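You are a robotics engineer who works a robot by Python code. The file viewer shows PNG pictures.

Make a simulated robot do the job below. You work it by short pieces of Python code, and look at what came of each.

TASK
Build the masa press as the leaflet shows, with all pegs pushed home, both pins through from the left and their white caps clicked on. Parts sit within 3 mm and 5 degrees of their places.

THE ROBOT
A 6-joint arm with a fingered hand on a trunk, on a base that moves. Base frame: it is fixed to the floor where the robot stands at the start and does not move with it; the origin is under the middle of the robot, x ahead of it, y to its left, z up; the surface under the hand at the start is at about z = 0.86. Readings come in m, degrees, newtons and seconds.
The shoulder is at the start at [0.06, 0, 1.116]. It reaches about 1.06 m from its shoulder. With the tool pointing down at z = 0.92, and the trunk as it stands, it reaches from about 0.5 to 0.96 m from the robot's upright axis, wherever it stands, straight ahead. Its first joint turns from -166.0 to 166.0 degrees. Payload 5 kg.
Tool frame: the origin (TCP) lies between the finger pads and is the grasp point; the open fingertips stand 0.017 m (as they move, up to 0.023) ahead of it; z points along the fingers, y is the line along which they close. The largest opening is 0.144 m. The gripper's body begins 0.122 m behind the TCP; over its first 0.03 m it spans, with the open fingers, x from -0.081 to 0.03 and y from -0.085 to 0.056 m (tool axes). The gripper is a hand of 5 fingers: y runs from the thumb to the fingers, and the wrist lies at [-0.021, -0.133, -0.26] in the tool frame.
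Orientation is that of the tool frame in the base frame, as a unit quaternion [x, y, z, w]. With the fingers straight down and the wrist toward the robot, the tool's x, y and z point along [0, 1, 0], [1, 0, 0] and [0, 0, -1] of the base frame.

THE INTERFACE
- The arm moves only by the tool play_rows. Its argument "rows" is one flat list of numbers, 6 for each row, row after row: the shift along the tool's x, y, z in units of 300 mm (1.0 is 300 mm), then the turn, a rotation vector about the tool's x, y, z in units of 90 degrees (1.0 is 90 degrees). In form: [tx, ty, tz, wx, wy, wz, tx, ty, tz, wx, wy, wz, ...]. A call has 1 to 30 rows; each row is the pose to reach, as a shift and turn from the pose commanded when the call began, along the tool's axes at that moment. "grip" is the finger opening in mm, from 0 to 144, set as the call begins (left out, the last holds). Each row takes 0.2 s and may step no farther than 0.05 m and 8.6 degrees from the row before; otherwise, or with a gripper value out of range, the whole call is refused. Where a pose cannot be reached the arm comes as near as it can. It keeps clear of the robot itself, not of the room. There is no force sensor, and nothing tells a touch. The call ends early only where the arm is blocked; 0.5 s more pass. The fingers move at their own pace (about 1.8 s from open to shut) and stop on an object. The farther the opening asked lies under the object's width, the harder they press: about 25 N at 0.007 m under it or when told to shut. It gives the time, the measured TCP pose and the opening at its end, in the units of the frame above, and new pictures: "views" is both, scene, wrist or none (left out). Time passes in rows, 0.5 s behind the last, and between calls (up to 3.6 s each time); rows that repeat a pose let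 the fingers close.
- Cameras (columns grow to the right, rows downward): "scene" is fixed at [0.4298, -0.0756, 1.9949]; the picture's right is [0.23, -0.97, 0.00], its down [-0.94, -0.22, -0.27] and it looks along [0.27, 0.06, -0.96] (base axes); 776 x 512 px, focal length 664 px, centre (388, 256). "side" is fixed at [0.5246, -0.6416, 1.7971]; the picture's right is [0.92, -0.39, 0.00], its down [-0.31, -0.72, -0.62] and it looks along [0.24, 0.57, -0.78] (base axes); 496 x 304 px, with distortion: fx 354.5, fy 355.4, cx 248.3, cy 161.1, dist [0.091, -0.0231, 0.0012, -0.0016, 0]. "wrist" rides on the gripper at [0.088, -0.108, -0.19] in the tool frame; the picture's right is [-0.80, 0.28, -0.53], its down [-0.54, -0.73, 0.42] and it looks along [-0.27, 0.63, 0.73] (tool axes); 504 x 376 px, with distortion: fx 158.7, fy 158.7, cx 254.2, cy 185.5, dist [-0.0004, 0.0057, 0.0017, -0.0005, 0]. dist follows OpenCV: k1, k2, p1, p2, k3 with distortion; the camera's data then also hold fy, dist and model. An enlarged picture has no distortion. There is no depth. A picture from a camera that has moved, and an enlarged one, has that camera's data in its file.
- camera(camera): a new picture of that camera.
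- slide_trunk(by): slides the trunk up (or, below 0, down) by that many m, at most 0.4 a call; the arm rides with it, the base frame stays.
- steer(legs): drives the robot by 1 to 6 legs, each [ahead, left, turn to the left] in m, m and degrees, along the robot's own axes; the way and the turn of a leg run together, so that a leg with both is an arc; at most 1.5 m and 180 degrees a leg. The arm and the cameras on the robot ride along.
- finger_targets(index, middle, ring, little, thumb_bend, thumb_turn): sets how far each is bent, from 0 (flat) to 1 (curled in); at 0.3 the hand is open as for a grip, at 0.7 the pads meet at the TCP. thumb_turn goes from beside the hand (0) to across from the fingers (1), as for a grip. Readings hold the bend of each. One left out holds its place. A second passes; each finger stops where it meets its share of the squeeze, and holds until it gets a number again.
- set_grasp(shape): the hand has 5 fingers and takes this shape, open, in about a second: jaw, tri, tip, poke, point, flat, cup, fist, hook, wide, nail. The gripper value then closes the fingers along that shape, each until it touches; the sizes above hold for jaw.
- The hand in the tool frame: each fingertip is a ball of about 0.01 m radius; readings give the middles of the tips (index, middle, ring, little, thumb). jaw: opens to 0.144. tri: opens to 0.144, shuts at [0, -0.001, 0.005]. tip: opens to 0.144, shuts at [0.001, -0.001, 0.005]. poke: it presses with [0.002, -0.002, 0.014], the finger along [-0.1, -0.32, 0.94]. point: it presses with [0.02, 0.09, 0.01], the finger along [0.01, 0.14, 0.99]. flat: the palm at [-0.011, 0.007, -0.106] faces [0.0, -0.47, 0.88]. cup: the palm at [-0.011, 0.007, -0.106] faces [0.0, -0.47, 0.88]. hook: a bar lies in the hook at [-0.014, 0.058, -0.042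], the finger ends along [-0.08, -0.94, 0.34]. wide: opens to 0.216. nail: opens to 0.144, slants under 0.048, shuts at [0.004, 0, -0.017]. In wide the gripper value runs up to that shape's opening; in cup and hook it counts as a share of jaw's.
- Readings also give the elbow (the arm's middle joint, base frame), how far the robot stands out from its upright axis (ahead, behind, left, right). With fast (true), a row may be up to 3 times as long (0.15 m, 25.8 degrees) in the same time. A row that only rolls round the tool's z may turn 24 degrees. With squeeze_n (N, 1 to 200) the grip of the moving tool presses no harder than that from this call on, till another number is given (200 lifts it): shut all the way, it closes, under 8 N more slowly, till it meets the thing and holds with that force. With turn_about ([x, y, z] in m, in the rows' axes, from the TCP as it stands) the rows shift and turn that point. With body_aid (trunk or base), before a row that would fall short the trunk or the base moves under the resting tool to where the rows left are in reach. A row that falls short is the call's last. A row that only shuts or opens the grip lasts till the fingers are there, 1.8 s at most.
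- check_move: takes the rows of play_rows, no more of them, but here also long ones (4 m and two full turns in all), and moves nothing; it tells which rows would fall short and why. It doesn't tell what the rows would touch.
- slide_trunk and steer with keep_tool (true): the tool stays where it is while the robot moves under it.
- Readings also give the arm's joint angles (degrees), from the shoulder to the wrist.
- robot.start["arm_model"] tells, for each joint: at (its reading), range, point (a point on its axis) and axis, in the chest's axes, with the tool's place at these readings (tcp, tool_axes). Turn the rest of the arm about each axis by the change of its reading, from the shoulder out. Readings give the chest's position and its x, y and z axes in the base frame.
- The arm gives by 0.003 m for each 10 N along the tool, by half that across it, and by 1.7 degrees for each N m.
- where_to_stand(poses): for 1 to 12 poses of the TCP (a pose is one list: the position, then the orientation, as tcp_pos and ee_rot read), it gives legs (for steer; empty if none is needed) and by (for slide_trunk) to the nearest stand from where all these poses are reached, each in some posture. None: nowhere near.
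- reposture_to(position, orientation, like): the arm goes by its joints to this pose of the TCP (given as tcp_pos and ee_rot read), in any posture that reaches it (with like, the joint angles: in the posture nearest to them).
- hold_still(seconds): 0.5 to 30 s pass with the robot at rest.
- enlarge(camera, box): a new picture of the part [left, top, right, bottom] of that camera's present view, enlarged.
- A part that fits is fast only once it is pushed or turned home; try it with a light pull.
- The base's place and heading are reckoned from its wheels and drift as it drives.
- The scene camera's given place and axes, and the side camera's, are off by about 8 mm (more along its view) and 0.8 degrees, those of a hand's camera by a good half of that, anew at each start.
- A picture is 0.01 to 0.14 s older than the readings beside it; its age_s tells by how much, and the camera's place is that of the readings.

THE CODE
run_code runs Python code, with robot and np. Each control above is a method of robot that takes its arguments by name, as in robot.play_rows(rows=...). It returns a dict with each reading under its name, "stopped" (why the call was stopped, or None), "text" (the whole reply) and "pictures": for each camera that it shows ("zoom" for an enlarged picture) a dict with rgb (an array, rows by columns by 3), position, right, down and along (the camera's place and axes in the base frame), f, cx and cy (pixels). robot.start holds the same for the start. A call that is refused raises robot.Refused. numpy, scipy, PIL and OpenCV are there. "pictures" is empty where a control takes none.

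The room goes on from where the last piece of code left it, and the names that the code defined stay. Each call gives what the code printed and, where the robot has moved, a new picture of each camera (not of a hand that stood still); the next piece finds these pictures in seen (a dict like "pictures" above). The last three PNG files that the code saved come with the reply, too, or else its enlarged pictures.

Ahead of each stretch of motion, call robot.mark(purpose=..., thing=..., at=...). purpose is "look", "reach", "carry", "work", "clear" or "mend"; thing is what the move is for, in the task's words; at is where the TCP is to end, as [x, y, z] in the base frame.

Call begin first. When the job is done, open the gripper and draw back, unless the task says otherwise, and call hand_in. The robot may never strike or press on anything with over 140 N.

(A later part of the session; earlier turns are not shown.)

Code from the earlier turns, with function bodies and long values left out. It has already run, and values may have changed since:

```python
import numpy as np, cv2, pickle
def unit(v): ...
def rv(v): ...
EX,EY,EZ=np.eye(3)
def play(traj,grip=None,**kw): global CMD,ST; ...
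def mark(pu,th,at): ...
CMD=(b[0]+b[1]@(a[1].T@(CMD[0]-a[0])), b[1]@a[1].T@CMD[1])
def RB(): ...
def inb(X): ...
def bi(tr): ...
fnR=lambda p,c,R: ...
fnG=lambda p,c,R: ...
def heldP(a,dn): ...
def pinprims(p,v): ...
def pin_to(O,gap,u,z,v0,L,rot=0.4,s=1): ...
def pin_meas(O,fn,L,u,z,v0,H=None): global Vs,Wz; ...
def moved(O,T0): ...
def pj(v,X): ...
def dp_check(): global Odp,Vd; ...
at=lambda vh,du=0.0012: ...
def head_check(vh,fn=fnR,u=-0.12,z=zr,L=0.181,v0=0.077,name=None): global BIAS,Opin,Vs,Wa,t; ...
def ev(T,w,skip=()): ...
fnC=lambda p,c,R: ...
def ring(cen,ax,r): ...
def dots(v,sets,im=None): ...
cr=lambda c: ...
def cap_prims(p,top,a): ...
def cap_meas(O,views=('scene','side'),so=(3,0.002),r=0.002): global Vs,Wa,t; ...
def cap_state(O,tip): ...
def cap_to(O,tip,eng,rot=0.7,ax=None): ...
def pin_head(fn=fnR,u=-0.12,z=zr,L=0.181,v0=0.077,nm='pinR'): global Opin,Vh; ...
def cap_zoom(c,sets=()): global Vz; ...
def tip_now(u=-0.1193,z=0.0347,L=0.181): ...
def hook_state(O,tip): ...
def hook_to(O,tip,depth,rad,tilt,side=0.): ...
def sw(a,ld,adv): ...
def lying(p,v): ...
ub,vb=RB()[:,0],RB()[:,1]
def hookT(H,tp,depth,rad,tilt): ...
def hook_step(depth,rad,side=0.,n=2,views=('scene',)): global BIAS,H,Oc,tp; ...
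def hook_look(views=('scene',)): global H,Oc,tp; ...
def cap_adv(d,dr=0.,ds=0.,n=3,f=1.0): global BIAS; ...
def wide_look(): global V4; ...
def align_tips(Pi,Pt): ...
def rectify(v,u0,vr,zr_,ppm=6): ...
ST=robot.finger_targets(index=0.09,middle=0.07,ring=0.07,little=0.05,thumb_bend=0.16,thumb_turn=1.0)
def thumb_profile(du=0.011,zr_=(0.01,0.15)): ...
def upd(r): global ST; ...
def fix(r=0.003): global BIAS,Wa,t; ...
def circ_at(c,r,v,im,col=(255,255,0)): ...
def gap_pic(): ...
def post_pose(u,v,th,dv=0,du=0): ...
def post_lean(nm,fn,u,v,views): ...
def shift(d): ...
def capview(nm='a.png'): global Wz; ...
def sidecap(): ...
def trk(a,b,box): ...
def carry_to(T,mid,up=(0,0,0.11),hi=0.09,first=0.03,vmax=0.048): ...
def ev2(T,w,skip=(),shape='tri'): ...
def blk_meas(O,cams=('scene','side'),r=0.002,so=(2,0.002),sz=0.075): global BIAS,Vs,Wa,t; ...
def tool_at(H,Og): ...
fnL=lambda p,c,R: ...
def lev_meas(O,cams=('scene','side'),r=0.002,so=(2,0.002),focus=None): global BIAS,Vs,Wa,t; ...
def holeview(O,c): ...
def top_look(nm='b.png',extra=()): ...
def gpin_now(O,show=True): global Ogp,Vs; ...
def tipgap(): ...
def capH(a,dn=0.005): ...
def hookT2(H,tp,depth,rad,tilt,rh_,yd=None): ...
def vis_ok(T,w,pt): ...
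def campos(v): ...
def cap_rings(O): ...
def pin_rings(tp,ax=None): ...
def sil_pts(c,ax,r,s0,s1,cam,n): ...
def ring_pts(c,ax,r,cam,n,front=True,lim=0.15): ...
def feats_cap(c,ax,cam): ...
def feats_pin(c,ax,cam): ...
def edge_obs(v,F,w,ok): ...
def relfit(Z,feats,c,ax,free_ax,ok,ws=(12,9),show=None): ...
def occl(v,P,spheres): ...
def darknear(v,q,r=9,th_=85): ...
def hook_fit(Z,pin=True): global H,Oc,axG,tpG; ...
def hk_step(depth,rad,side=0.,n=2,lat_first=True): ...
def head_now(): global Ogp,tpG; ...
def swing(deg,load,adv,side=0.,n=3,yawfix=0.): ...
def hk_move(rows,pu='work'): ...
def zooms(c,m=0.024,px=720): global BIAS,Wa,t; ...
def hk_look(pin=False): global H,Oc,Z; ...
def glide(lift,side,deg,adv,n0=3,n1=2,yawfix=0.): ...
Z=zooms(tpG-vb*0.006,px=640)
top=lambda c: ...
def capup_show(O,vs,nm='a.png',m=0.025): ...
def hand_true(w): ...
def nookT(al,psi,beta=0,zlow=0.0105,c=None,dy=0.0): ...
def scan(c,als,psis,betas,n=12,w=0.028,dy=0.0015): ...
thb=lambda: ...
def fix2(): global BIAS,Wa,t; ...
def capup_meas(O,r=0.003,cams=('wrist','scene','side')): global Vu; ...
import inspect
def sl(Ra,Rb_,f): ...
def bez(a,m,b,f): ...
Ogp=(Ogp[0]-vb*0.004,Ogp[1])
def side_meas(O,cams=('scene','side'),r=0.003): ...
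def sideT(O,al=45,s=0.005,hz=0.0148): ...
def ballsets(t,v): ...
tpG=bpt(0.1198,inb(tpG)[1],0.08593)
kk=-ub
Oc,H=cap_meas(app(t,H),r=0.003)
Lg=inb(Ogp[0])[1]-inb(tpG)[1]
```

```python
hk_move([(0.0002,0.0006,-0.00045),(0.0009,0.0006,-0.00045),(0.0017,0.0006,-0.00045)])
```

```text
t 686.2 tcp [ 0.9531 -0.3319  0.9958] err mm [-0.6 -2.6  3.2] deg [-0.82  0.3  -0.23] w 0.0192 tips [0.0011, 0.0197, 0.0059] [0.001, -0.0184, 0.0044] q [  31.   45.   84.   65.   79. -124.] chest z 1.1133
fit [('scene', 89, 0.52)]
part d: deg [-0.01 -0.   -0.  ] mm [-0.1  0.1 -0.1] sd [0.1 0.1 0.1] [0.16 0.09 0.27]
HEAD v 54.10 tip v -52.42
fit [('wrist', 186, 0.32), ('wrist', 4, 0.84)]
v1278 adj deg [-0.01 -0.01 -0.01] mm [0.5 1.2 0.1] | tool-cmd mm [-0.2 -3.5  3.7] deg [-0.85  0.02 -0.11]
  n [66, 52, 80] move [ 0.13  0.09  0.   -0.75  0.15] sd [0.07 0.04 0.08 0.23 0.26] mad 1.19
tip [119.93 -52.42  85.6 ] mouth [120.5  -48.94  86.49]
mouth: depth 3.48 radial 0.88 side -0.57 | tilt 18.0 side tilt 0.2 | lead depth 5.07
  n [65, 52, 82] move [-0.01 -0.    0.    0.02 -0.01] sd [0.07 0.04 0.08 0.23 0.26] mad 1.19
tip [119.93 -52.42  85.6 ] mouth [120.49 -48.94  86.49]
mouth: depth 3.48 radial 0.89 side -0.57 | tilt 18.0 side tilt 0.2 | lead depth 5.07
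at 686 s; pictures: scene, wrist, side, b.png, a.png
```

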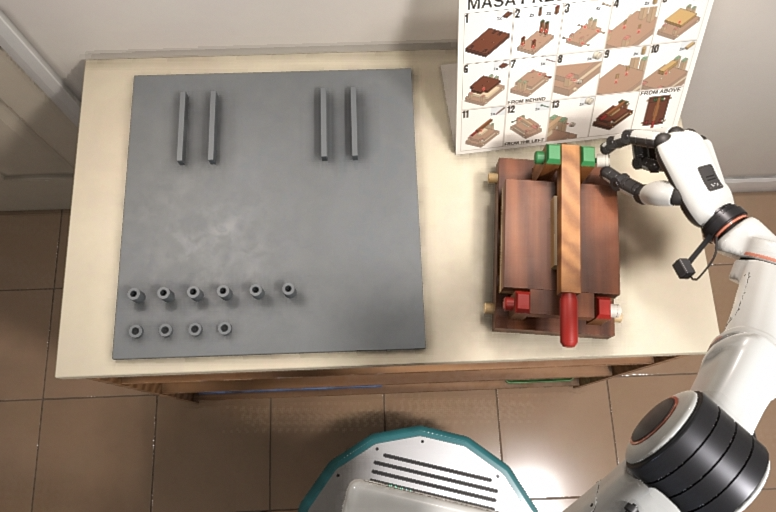

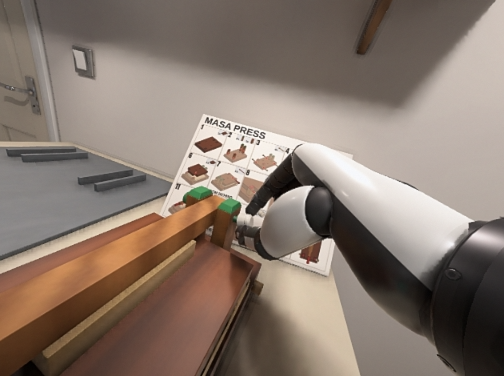

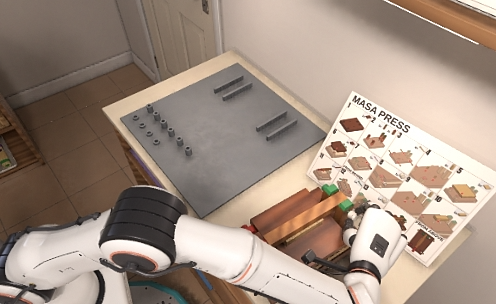

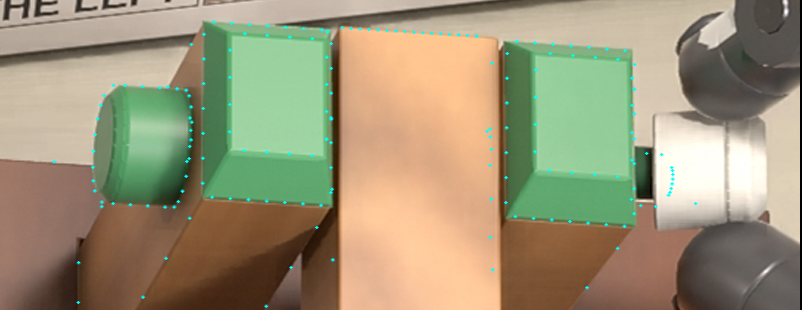

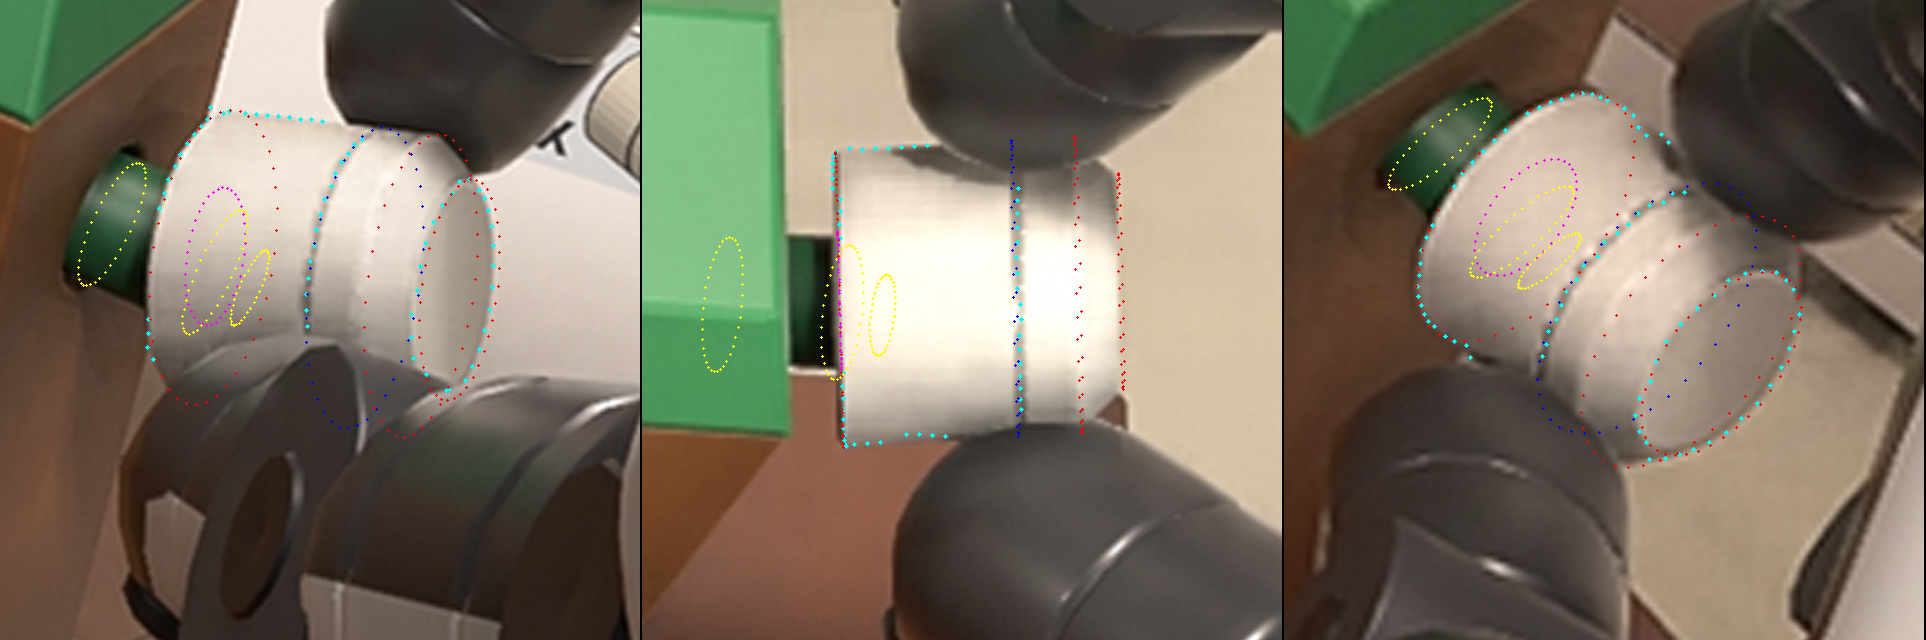

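```python
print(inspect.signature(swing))
def swing2(deg,load,adv,side=0.,n=9,yawfix=0.,pre=2):
    m=Oc[0]+Oc[1][:,2]*0.020; ax=Oc[1][:,2]; up=unit(EZ-ax*ax[2]); piv_=m+up*0.00515; p0_,R0_=CMD[0].copy(),CMD[1].copy(); way=[]
    for i in range(1,pre+1): way.append((p0_+(-EZ*load+kk*side)*i/pre,R0_))
    for i in range(1,n+1):
        f=i/n; M=rv(ub*np.radians(deg*f))@rv(EZ*np.radians(yawfix*f)); way.append((M@(p0_-piv_)+piv_-EZ*load+vb*adv*f+kk*side,M@R0_))
    print('axis after',np.degrees(RB().T@(M@ax)).round(1)); mark('work','white cap',way[-1][0]); play(way); head_now(); hk_look()
M=rv(ub*np.radians(9)); print(np.degrees(RB().T@(M@Oc[1][:,2])))
swing2(9,0.0021,-0.0004,0.0005,n=9)
```

```text
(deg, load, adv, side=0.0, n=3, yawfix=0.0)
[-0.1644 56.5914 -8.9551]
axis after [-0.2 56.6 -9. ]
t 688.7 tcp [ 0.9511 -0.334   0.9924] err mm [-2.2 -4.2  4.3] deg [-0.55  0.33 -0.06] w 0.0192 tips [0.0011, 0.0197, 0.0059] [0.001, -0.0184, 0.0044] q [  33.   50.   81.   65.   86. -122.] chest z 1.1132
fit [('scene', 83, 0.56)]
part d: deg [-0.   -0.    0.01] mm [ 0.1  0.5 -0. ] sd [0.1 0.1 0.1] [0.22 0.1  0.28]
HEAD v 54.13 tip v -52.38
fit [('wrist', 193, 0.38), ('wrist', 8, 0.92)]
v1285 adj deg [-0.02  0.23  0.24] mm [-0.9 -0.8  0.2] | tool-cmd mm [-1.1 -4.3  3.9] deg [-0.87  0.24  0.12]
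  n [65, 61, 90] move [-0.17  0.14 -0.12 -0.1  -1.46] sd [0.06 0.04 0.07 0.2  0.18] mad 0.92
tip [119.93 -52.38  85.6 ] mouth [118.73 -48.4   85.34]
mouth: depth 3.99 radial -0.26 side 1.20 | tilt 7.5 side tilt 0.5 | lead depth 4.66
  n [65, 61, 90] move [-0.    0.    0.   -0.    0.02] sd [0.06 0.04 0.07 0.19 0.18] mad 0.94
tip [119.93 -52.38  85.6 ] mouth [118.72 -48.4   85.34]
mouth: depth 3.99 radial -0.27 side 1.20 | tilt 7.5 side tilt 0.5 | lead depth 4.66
at 689 s; pictures: scene, wrist, side, b.png, a.png
```

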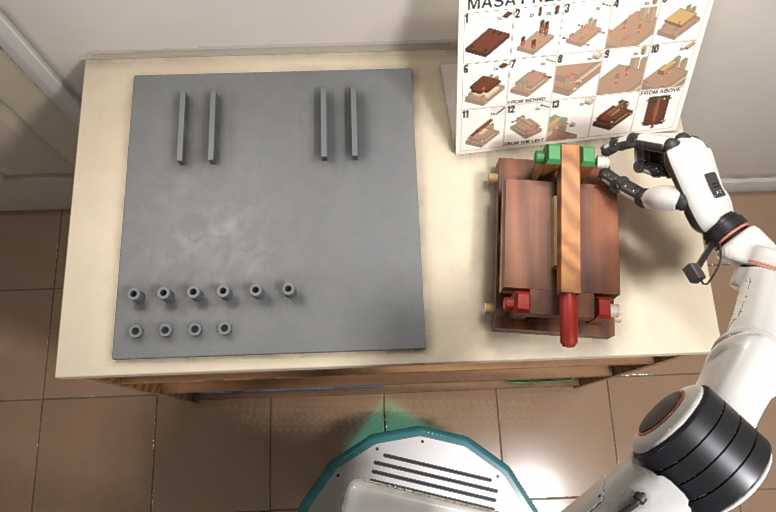

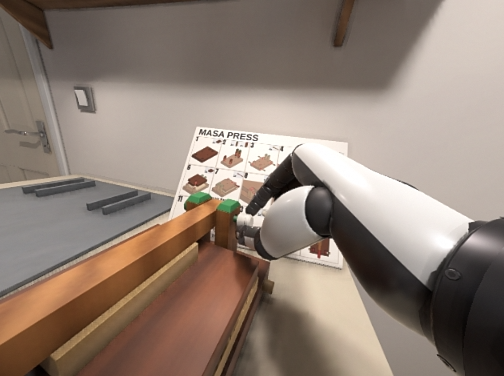

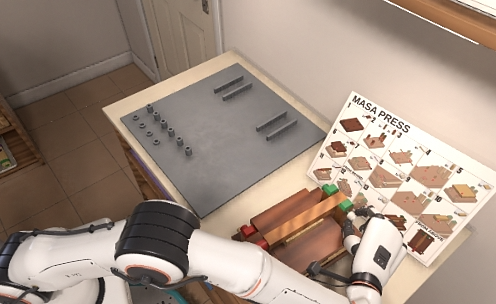

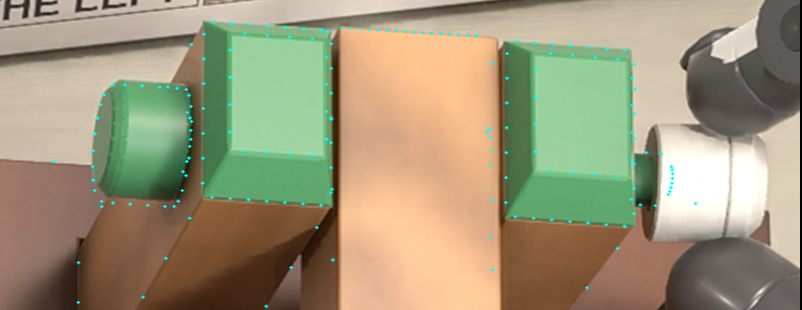

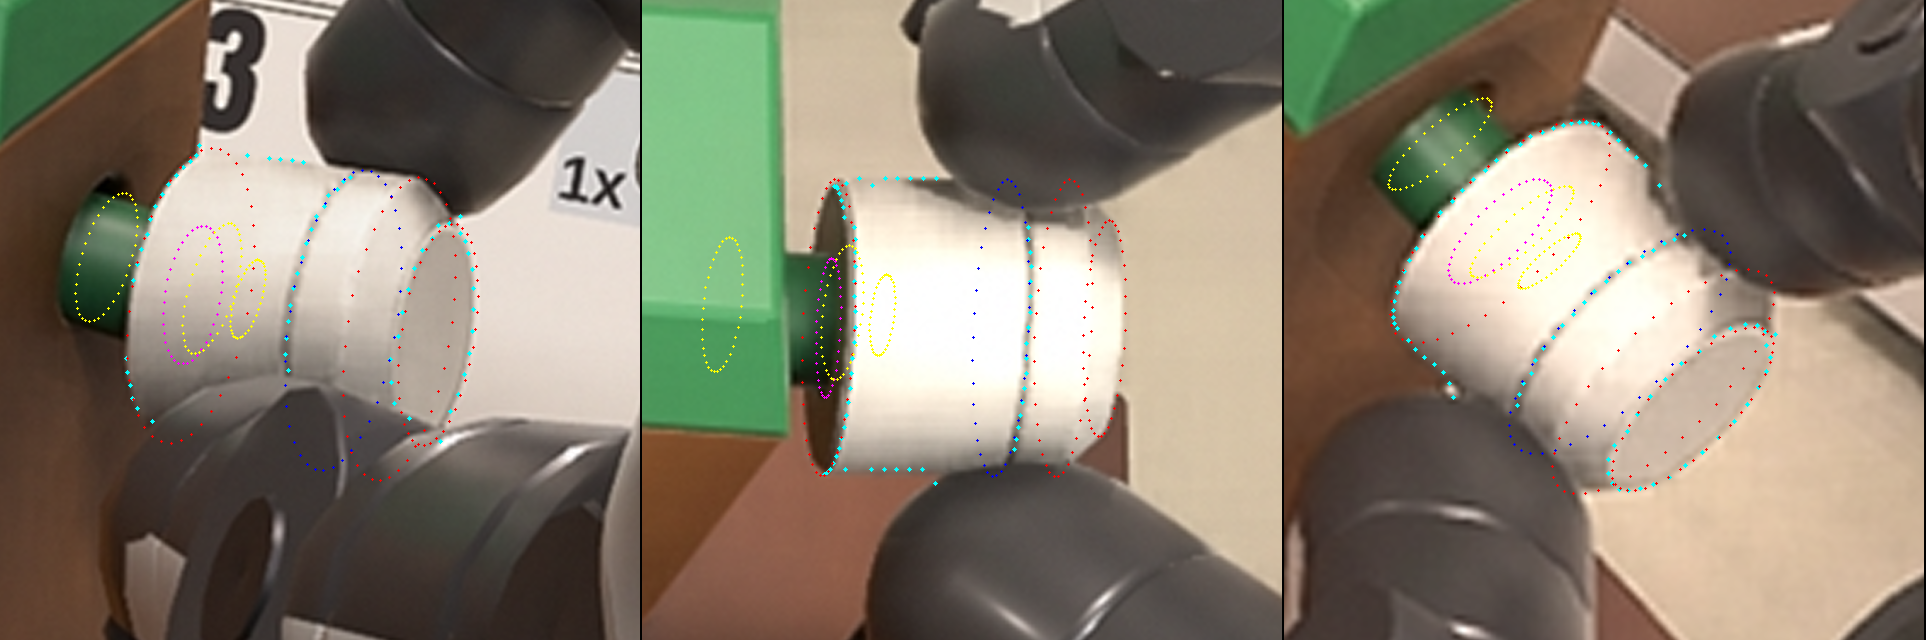

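```python
swing2(6.5,0.0,-0.0002,-0.0008,n=7,yawfix=-0.3,pre=1)
```

```text
axis after [-0.2 57.3 -1. ]
t 690.7 tcp [ 0.9523 -0.3322  0.9888] err mm [-1.7 -2.6  2.4] deg [-0.76  0.21 -0.05] w 0.0192 tips [0.0011, 0.0197, 0.0059] [0.001, -0.0184, 0.0044] q [  33.   52.   80.   66.   90. -121.] chest z 1.1133
fit [('scene', 86, 0.53)]
part d: deg [-0.   -0.    0.01] mm [ 0.1  0.4 -0. ] sd [0.1 0.1 0.1] [0.2  0.1  0.27]
HEAD v 54.15 tip v -52.37
fit [('wrist', 157, 0.38), ('wrist', 1, 1.24)]
v1292 adj deg [ 0.18 -0.1  -0.05] mm [-0.   0.7 -0.5] | tool-cmd mm [-1.2 -3.6  3.4] deg [-0.69  0.15  0.07]
  n [59, 64, 90] move [ 0.21  0.44 -0.28 -0.61 -0.25] sd [0.05 0.03 0.06 0.15 0.17] mad 0.95
tip [119.93 -52.37  85.6 ] mouth [119.71 -46.54  85.18]
mouth: depth 5.83 radial -0.42 side 0.22 | tilt 0.6 side tilt 0.7 | lead depth 5.88
  n [60, 64, 91] move [ 0.01  0.   -0.   -0.02 -0.01] sd [0.05 0.03 0.06 0.15 0.17] mad 0.97
tip [119.93 -52.37  85.6 ] mouth [119.71 -46.54  85.18]
mouth: depth 5.83 radial -0.43 side 0.21 | tilt 0.6 side tilt 0.7 | lead depth 5.88
at 691 s; pictures: scene, wrist, side, b.png, a.png
```

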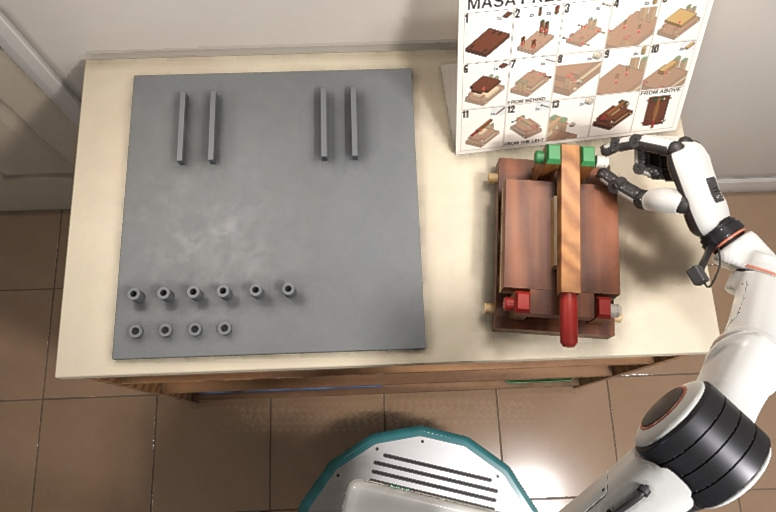

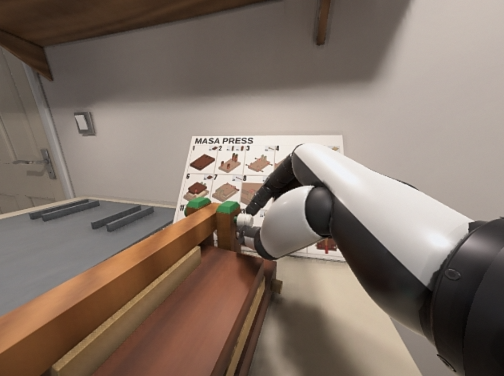

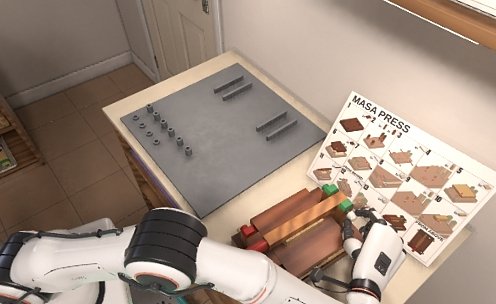

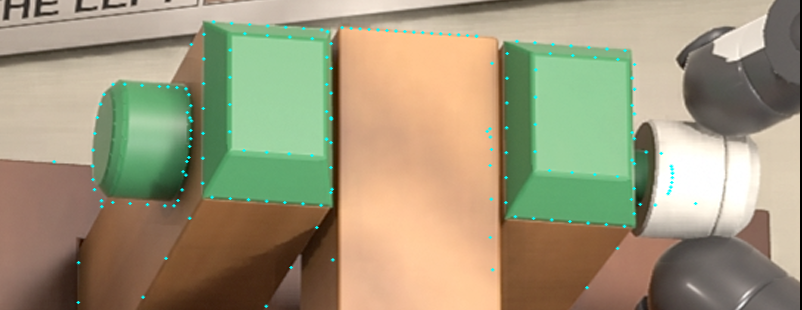

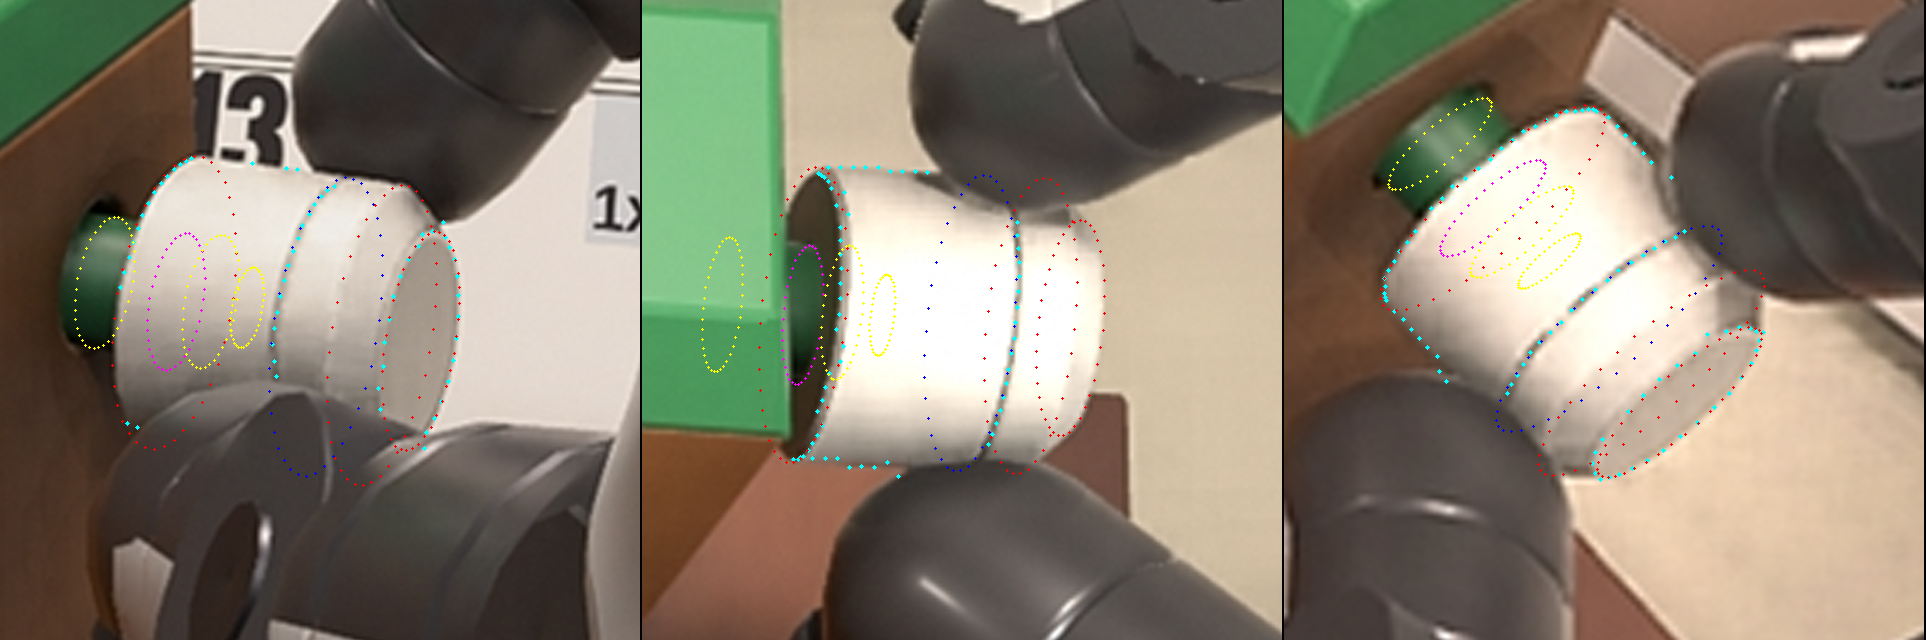

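```python
glide(0.0019,-0.0001,0.,0.001,n0=3,n1=1,yawfix=-0.0)
```

```text
t 691.8 tcp [ 0.9507 -0.3312  0.9906] err mm [-3.2 -2.6  2.3] deg [-0.65  0.38  0.05] w 0.0192 tips [0.0011, 0.0197, 0.0059] [0.001, -0.0184, 0.0044] q [  33.   52.   80.   66.   90. -121.] chest z 1.1133
fit [('scene', 90, 0.56)]
part d: deg [-0.01 -0.    0.01] mm [0.3 0.4 0.1] sd [0.1 0.1 0.1] [0.18 0.1  0.27]
HEAD v 54.14 tip v -52.38
fit [('wrist', 153, 0.35), ('wrist', 1, 0.67)]
v1299 adj deg [ 0.02 -0.08 -0.06] mm [-0.2 -1.4 -0.2] | tool-cmd mm [-1.3 -5.   3.2] deg [-0.67  0.07  0.01]
  n [66, 63, 88] move [ 0.18  0.02 -0.01  0.2   1.44] sd [0.06 0.04 0.06 0.17 0.19] mad 1.03
tip [119.93 -52.38  85.6 ] mouth [119.7  -46.91  86.34]
mouth: depth 5.47 radial 0.74 side 0.22 | tilt 2.1 side tilt 0.5 | lead depth 5.65
  n [64, 63, 88] move [ 0.    0.   -0.02 -0.01 -0.02] sd [0.06 0.04 0.06 0.17 0.19] mad 0.98
tip [119.93 -52.38  85.6 ] mouth [119.7  -46.9   86.33]
mouth: depth 5.47 radial 0.73 side 0.22 | tilt 2.0 side tilt 0.5 | lead depth 5.66
at 692 s; pictures: scene, wrist, side, b.png, a.png
```

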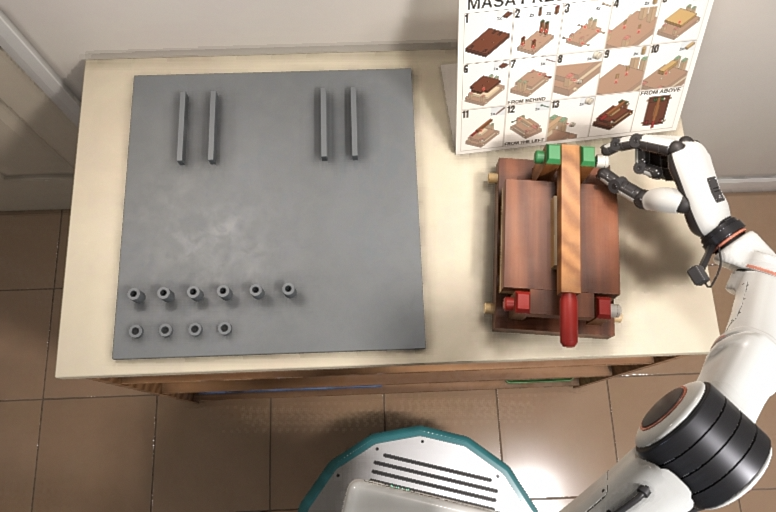

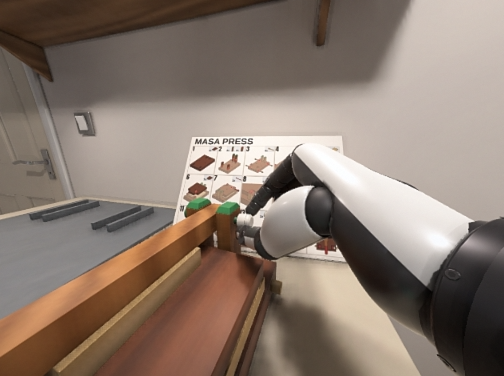

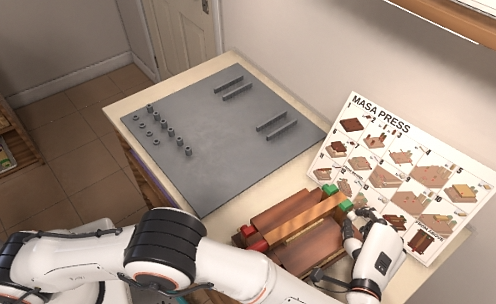

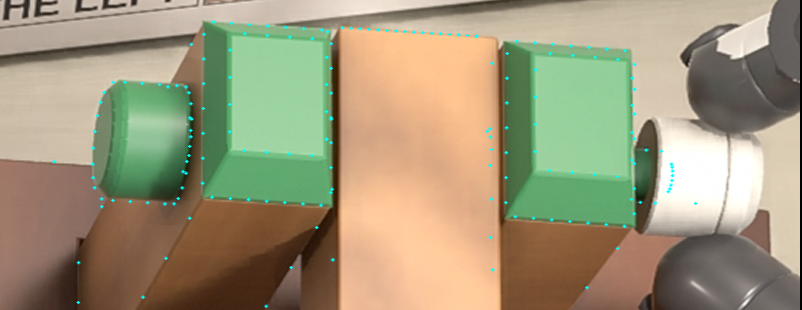

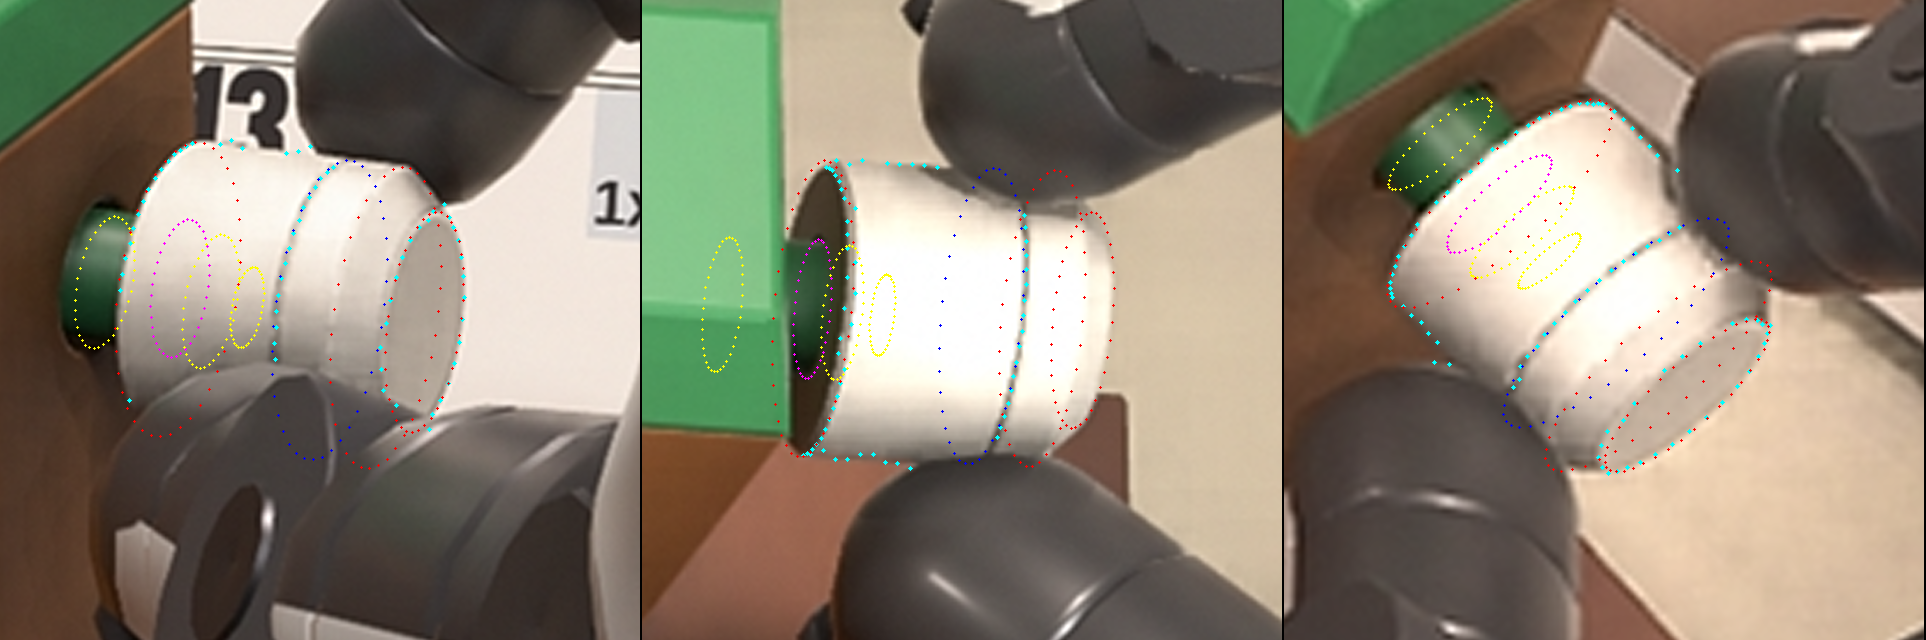

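```python
glide(0.0,-0.0001,1.7,0.0022,n0=2,n1=3,yawfix=-0.3)
```

```text
t 692.9 tcp [ 0.9518 -0.331   0.9906] err mm [-1.8 -4.6  2.7] deg [-0.4   0.13 -0.23] w 0.0192 tips [0.0011, 0.0197, 0.0059] [0.001, -0.0184, 0.0044] q [  33.   53.   80.   67.   91. -121.] chest z 1.1132
fit [('scene', 92, 0.57)]
part d: deg [-0.01 -0.    0.  ] mm [-0.1  0.4 -0.1] sd [0.1 0.1 0.1] [0.16 0.11 0.27]
HEAD v 54.10 tip v -52.42
fit [('wrist', 151, 0.39), ('wrist', 1, 1.73)]
v1306 adj deg [ 0.29 -0.06 -0.13] mm [0.3 0.3 1. ] | tool-cmd mm [-1.  -4.7  4.1] deg [-0.38  0.   -0.12]
  n [59, 64, 89] move [-0.07  0.07 -0.34  0.45  0.14] sd [0.05 0.03 0.06 0.15 0.17] mad 0.72
tip [119.93 -52.42  85.6 ] mouth [120.35 -44.26  87.14]
mouth: depth 8.16 radial 1.54 side -0.43 | tilt 0.2 side tilt -0.4 | lead depth 8.18
  n [59, 63, 89] move [-0.   -0.    0.01 -0.02  0.02] sd [0.05 0.03 0.06 0.16 0.17] mad 0.72
tip [119.93 -52.42  85.6 ] mouth [120.34 -44.26  87.15]
mouth: depth 8.15 radial 1.55 side -0.42 | tilt 0.2 side tilt -0.4 | lead depth 8.17
at 693 s; pictures: scene, wrist, side, b.png, a.png
```

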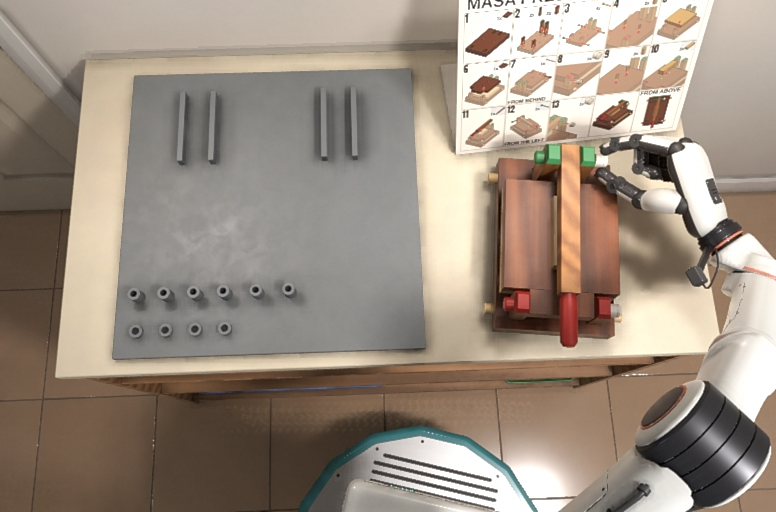

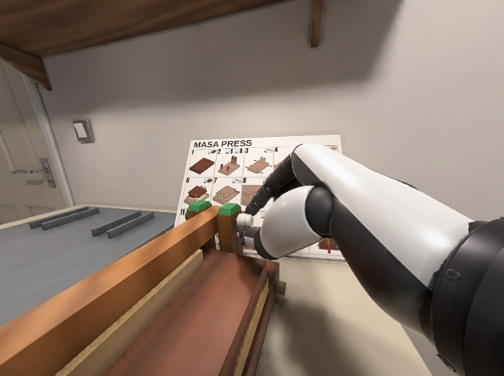

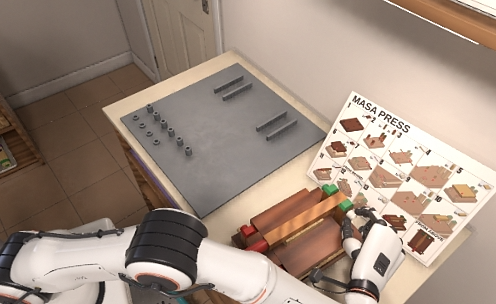

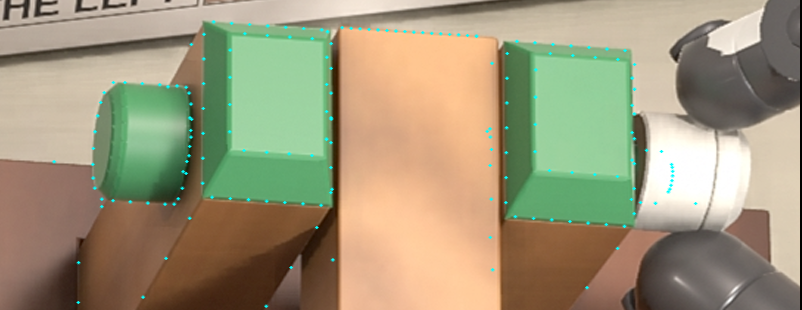

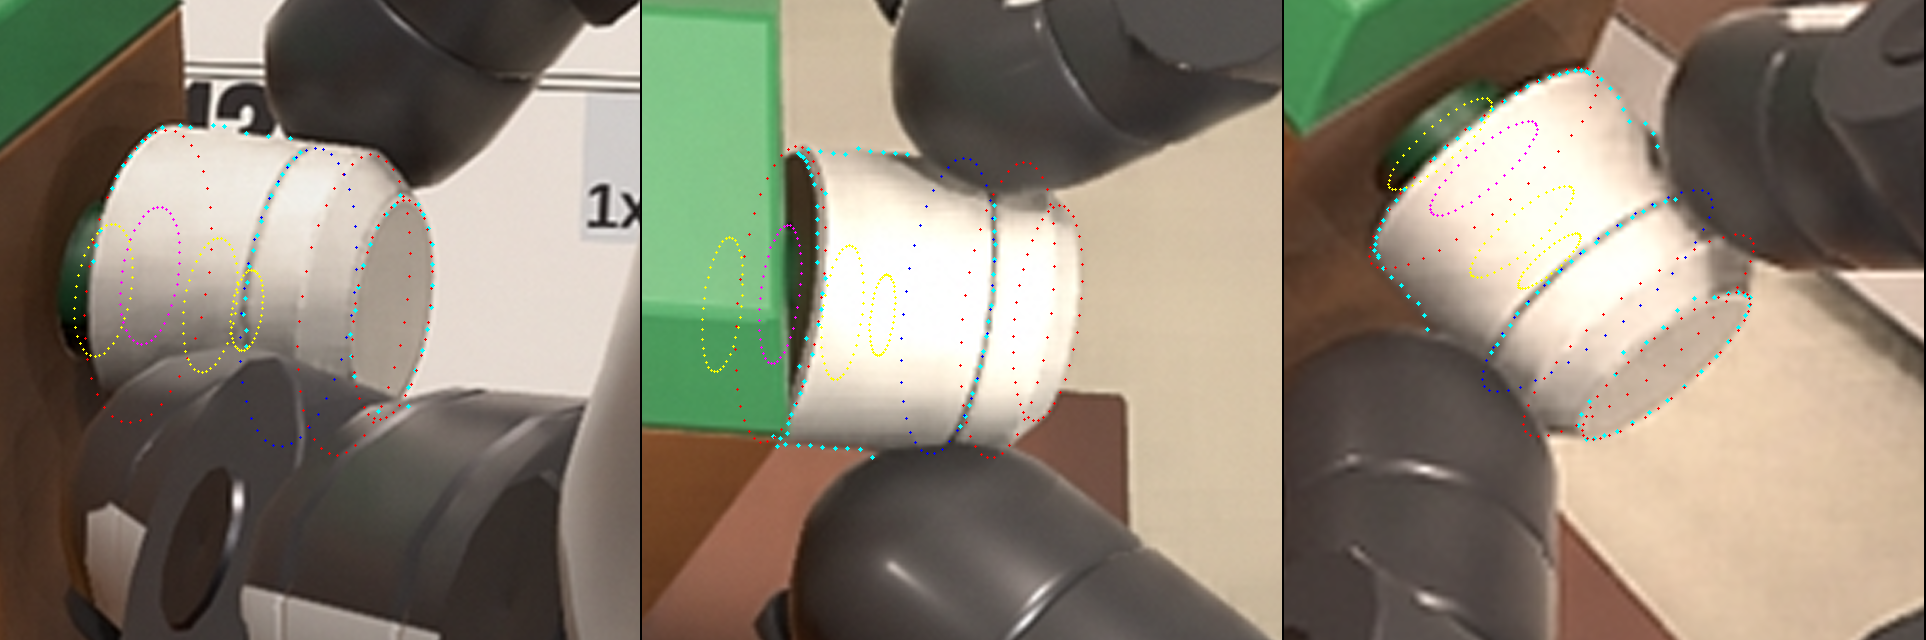

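```python
hk_move([(0.0003,-0.0006,0.0003),(0.0009,-0.0006,0.0003),(0.0015,-0.0006,0.0003),(0.002,-0.0006,0.0003)])
```

```text
t 693.8 tcp [ 0.9515 -0.3285  0.9898] err mm [-1.5 -4.   2.5] deg [-0.4   0.13 -0.23] w 0.0192 tips [0.0011, 0.0197, 0.0059] [0.001, -0.0184, 0.0044] q [  33.   52.   80.   67.   91. -121.] chest z 1.1133
fit [('scene', 92, 0.57)]
part d: deg [-0.01 -0.   -0.  ] mm [-0.   0.5 -0.1] sd [0.1 0.1 0.1] [0.16 0.1  0.27]
HEAD v 54.15 tip v -52.36
fit [('wrist', 150, 0.31), ('wrist', 3, 1.87)]
v1313 adj deg [ 0.15 -0.02 -0.08] mm [-0.1 -0.4 -0.1] | tool-cmd mm [-1.1 -5.1  4.1] deg [-0.23 -0.02 -0.2 ]
  n [58, 61, 75] move [ 0.29  0.24 -0.13  0.21 -0.71] sd [0.06 0.05 0.07 0.19 0.22] mad 1.1
tip [119.93 -52.36  85.6 ] mouth [120.33 -42.45  86.67]
mouth: depth 9.91 radial 1.06 side -0.41 | tilt -0.6 side tilt -0.7 | lead depth 9.86
  n [57, 58, 77] move [-0.02  0.   -0.   -0.01  0.01] sd [0.06 0.05 0.07 0.19 0.22] mad 1.02
tip [119.93 -52.36  85.6 ] mouth [120.31 -42.44  86.66]
mouth: depth 9.92 radial 1.06 side -0.39 | tilt -0.6 side tilt -0.7 | lead depth 9.86
at 694 s; pictures: scene, wrist, side, b.png, a.png
```

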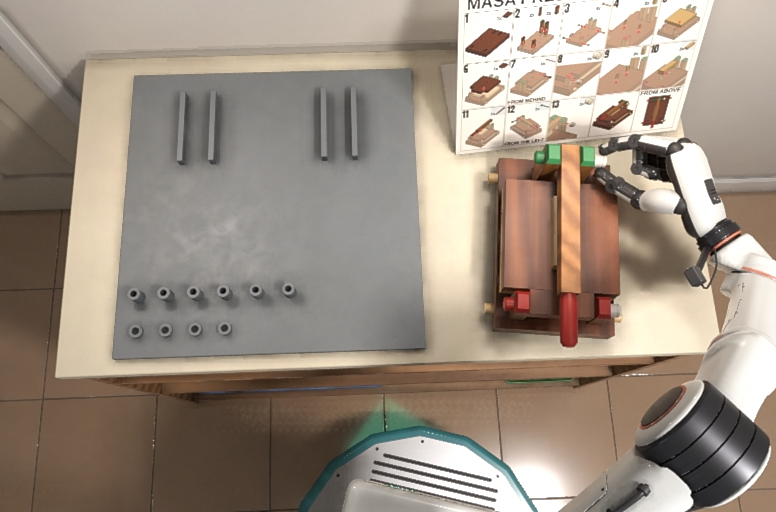

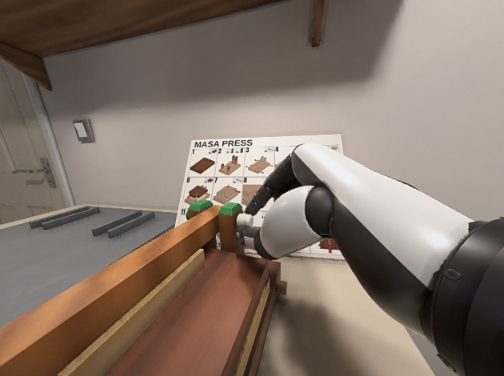

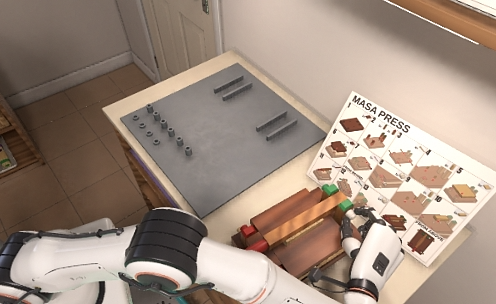

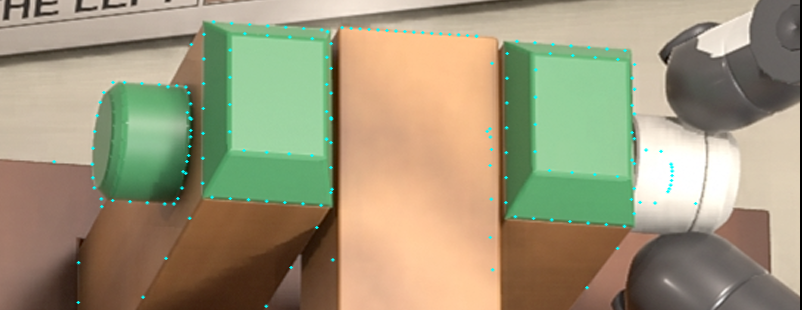

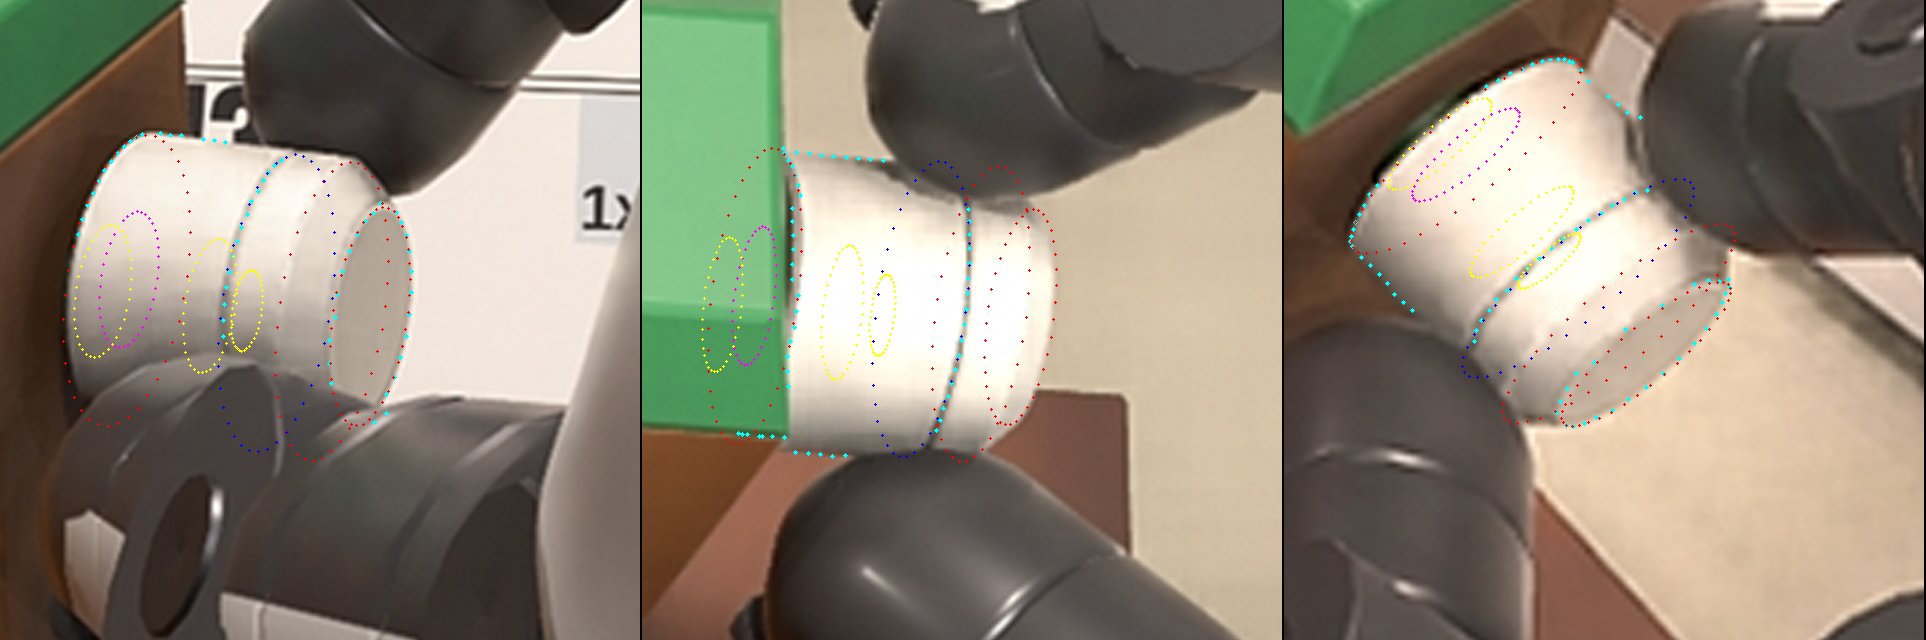

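```python
hk_move([(0.0003,-0.0004,0.0002),(0.0006,-0.0007,0.0003)]); upd(ST)
```

```text
t 694.3 tcp [ 0.9513 -0.328   0.9898] err mm [-1.3 -4.   3.2] deg [-0.4   0.13 -0.23] w 0.0192 tips [0.0011, 0.0197, 0.0059] [0.001, -0.0184, 0.0044] q [  33.   52.   81.   68.   91. -122.] chest z 1.1133
fit [('scene', 92, 0.53)]
part d: deg [-0.01 -0.   -0.01] mm [-0.   0.3 -0.1] sd [0.1 0.1 0.1] [0.16 0.09 0.27]
HEAD v 54.22 tip v -52.30
fit [('wrist', 145, 0.35), ('wrist', 3, 1.4)]
v1320 adj deg [ 0.04 -0.03  0.01] mm [0.  0.  0.6] | tool-cmd mm [-1.  -5.1  4.7] deg [-0.19 -0.04 -0.19]
  n [63, 56, 87] move [-0.2  -0.04  0.19  0.34  0.01] sd [0.07 0.04 0.08 0.21 0.22] mad 1.08
tip [119.93 -52.3   85.6 ] mouth [119.98 -41.84  86.77]
mouth: depth 10.46 radial 1.17 side -0.05 | tilt -0.7 side tilt -1.0 | lead depth 10.40
  n [62, 56, 87] move [-0.01  0.   -0.   -0.04 -0.03] sd [0.07 0.04 0.09 0.21 0.22] mad 1.09
tip [119.93 -52.3   85.6 ] mouth [119.95 -41.83  86.78]
mouth: depth 10.47 radial 1.18 side -0.03 | tilt -0.7 side tilt -1.0 | lead depth 10.40
bend [0.64, 0.97, 0.99, 1.0, 0.65, 1.0] w 0.0192 stopped None
tips tool [[1.1, 19.7, 5.9], [-12.4, -3.7, -77.4], [-35.8, -8.1, -87.7], [-51.6, -9.9, -95.2], [1.0, -18.4, 4.4]]
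tips board [[133.7, -57.3, 100.0], [87.0, -127.2, 124.4], [88.7, -150.5, 113.1], [90.6, -166.7, 106.4], [101.6, -57.6, 79.4]] sep 38.1
at 694 s; pictures: scene, wrist, side, b.png, a.png
```

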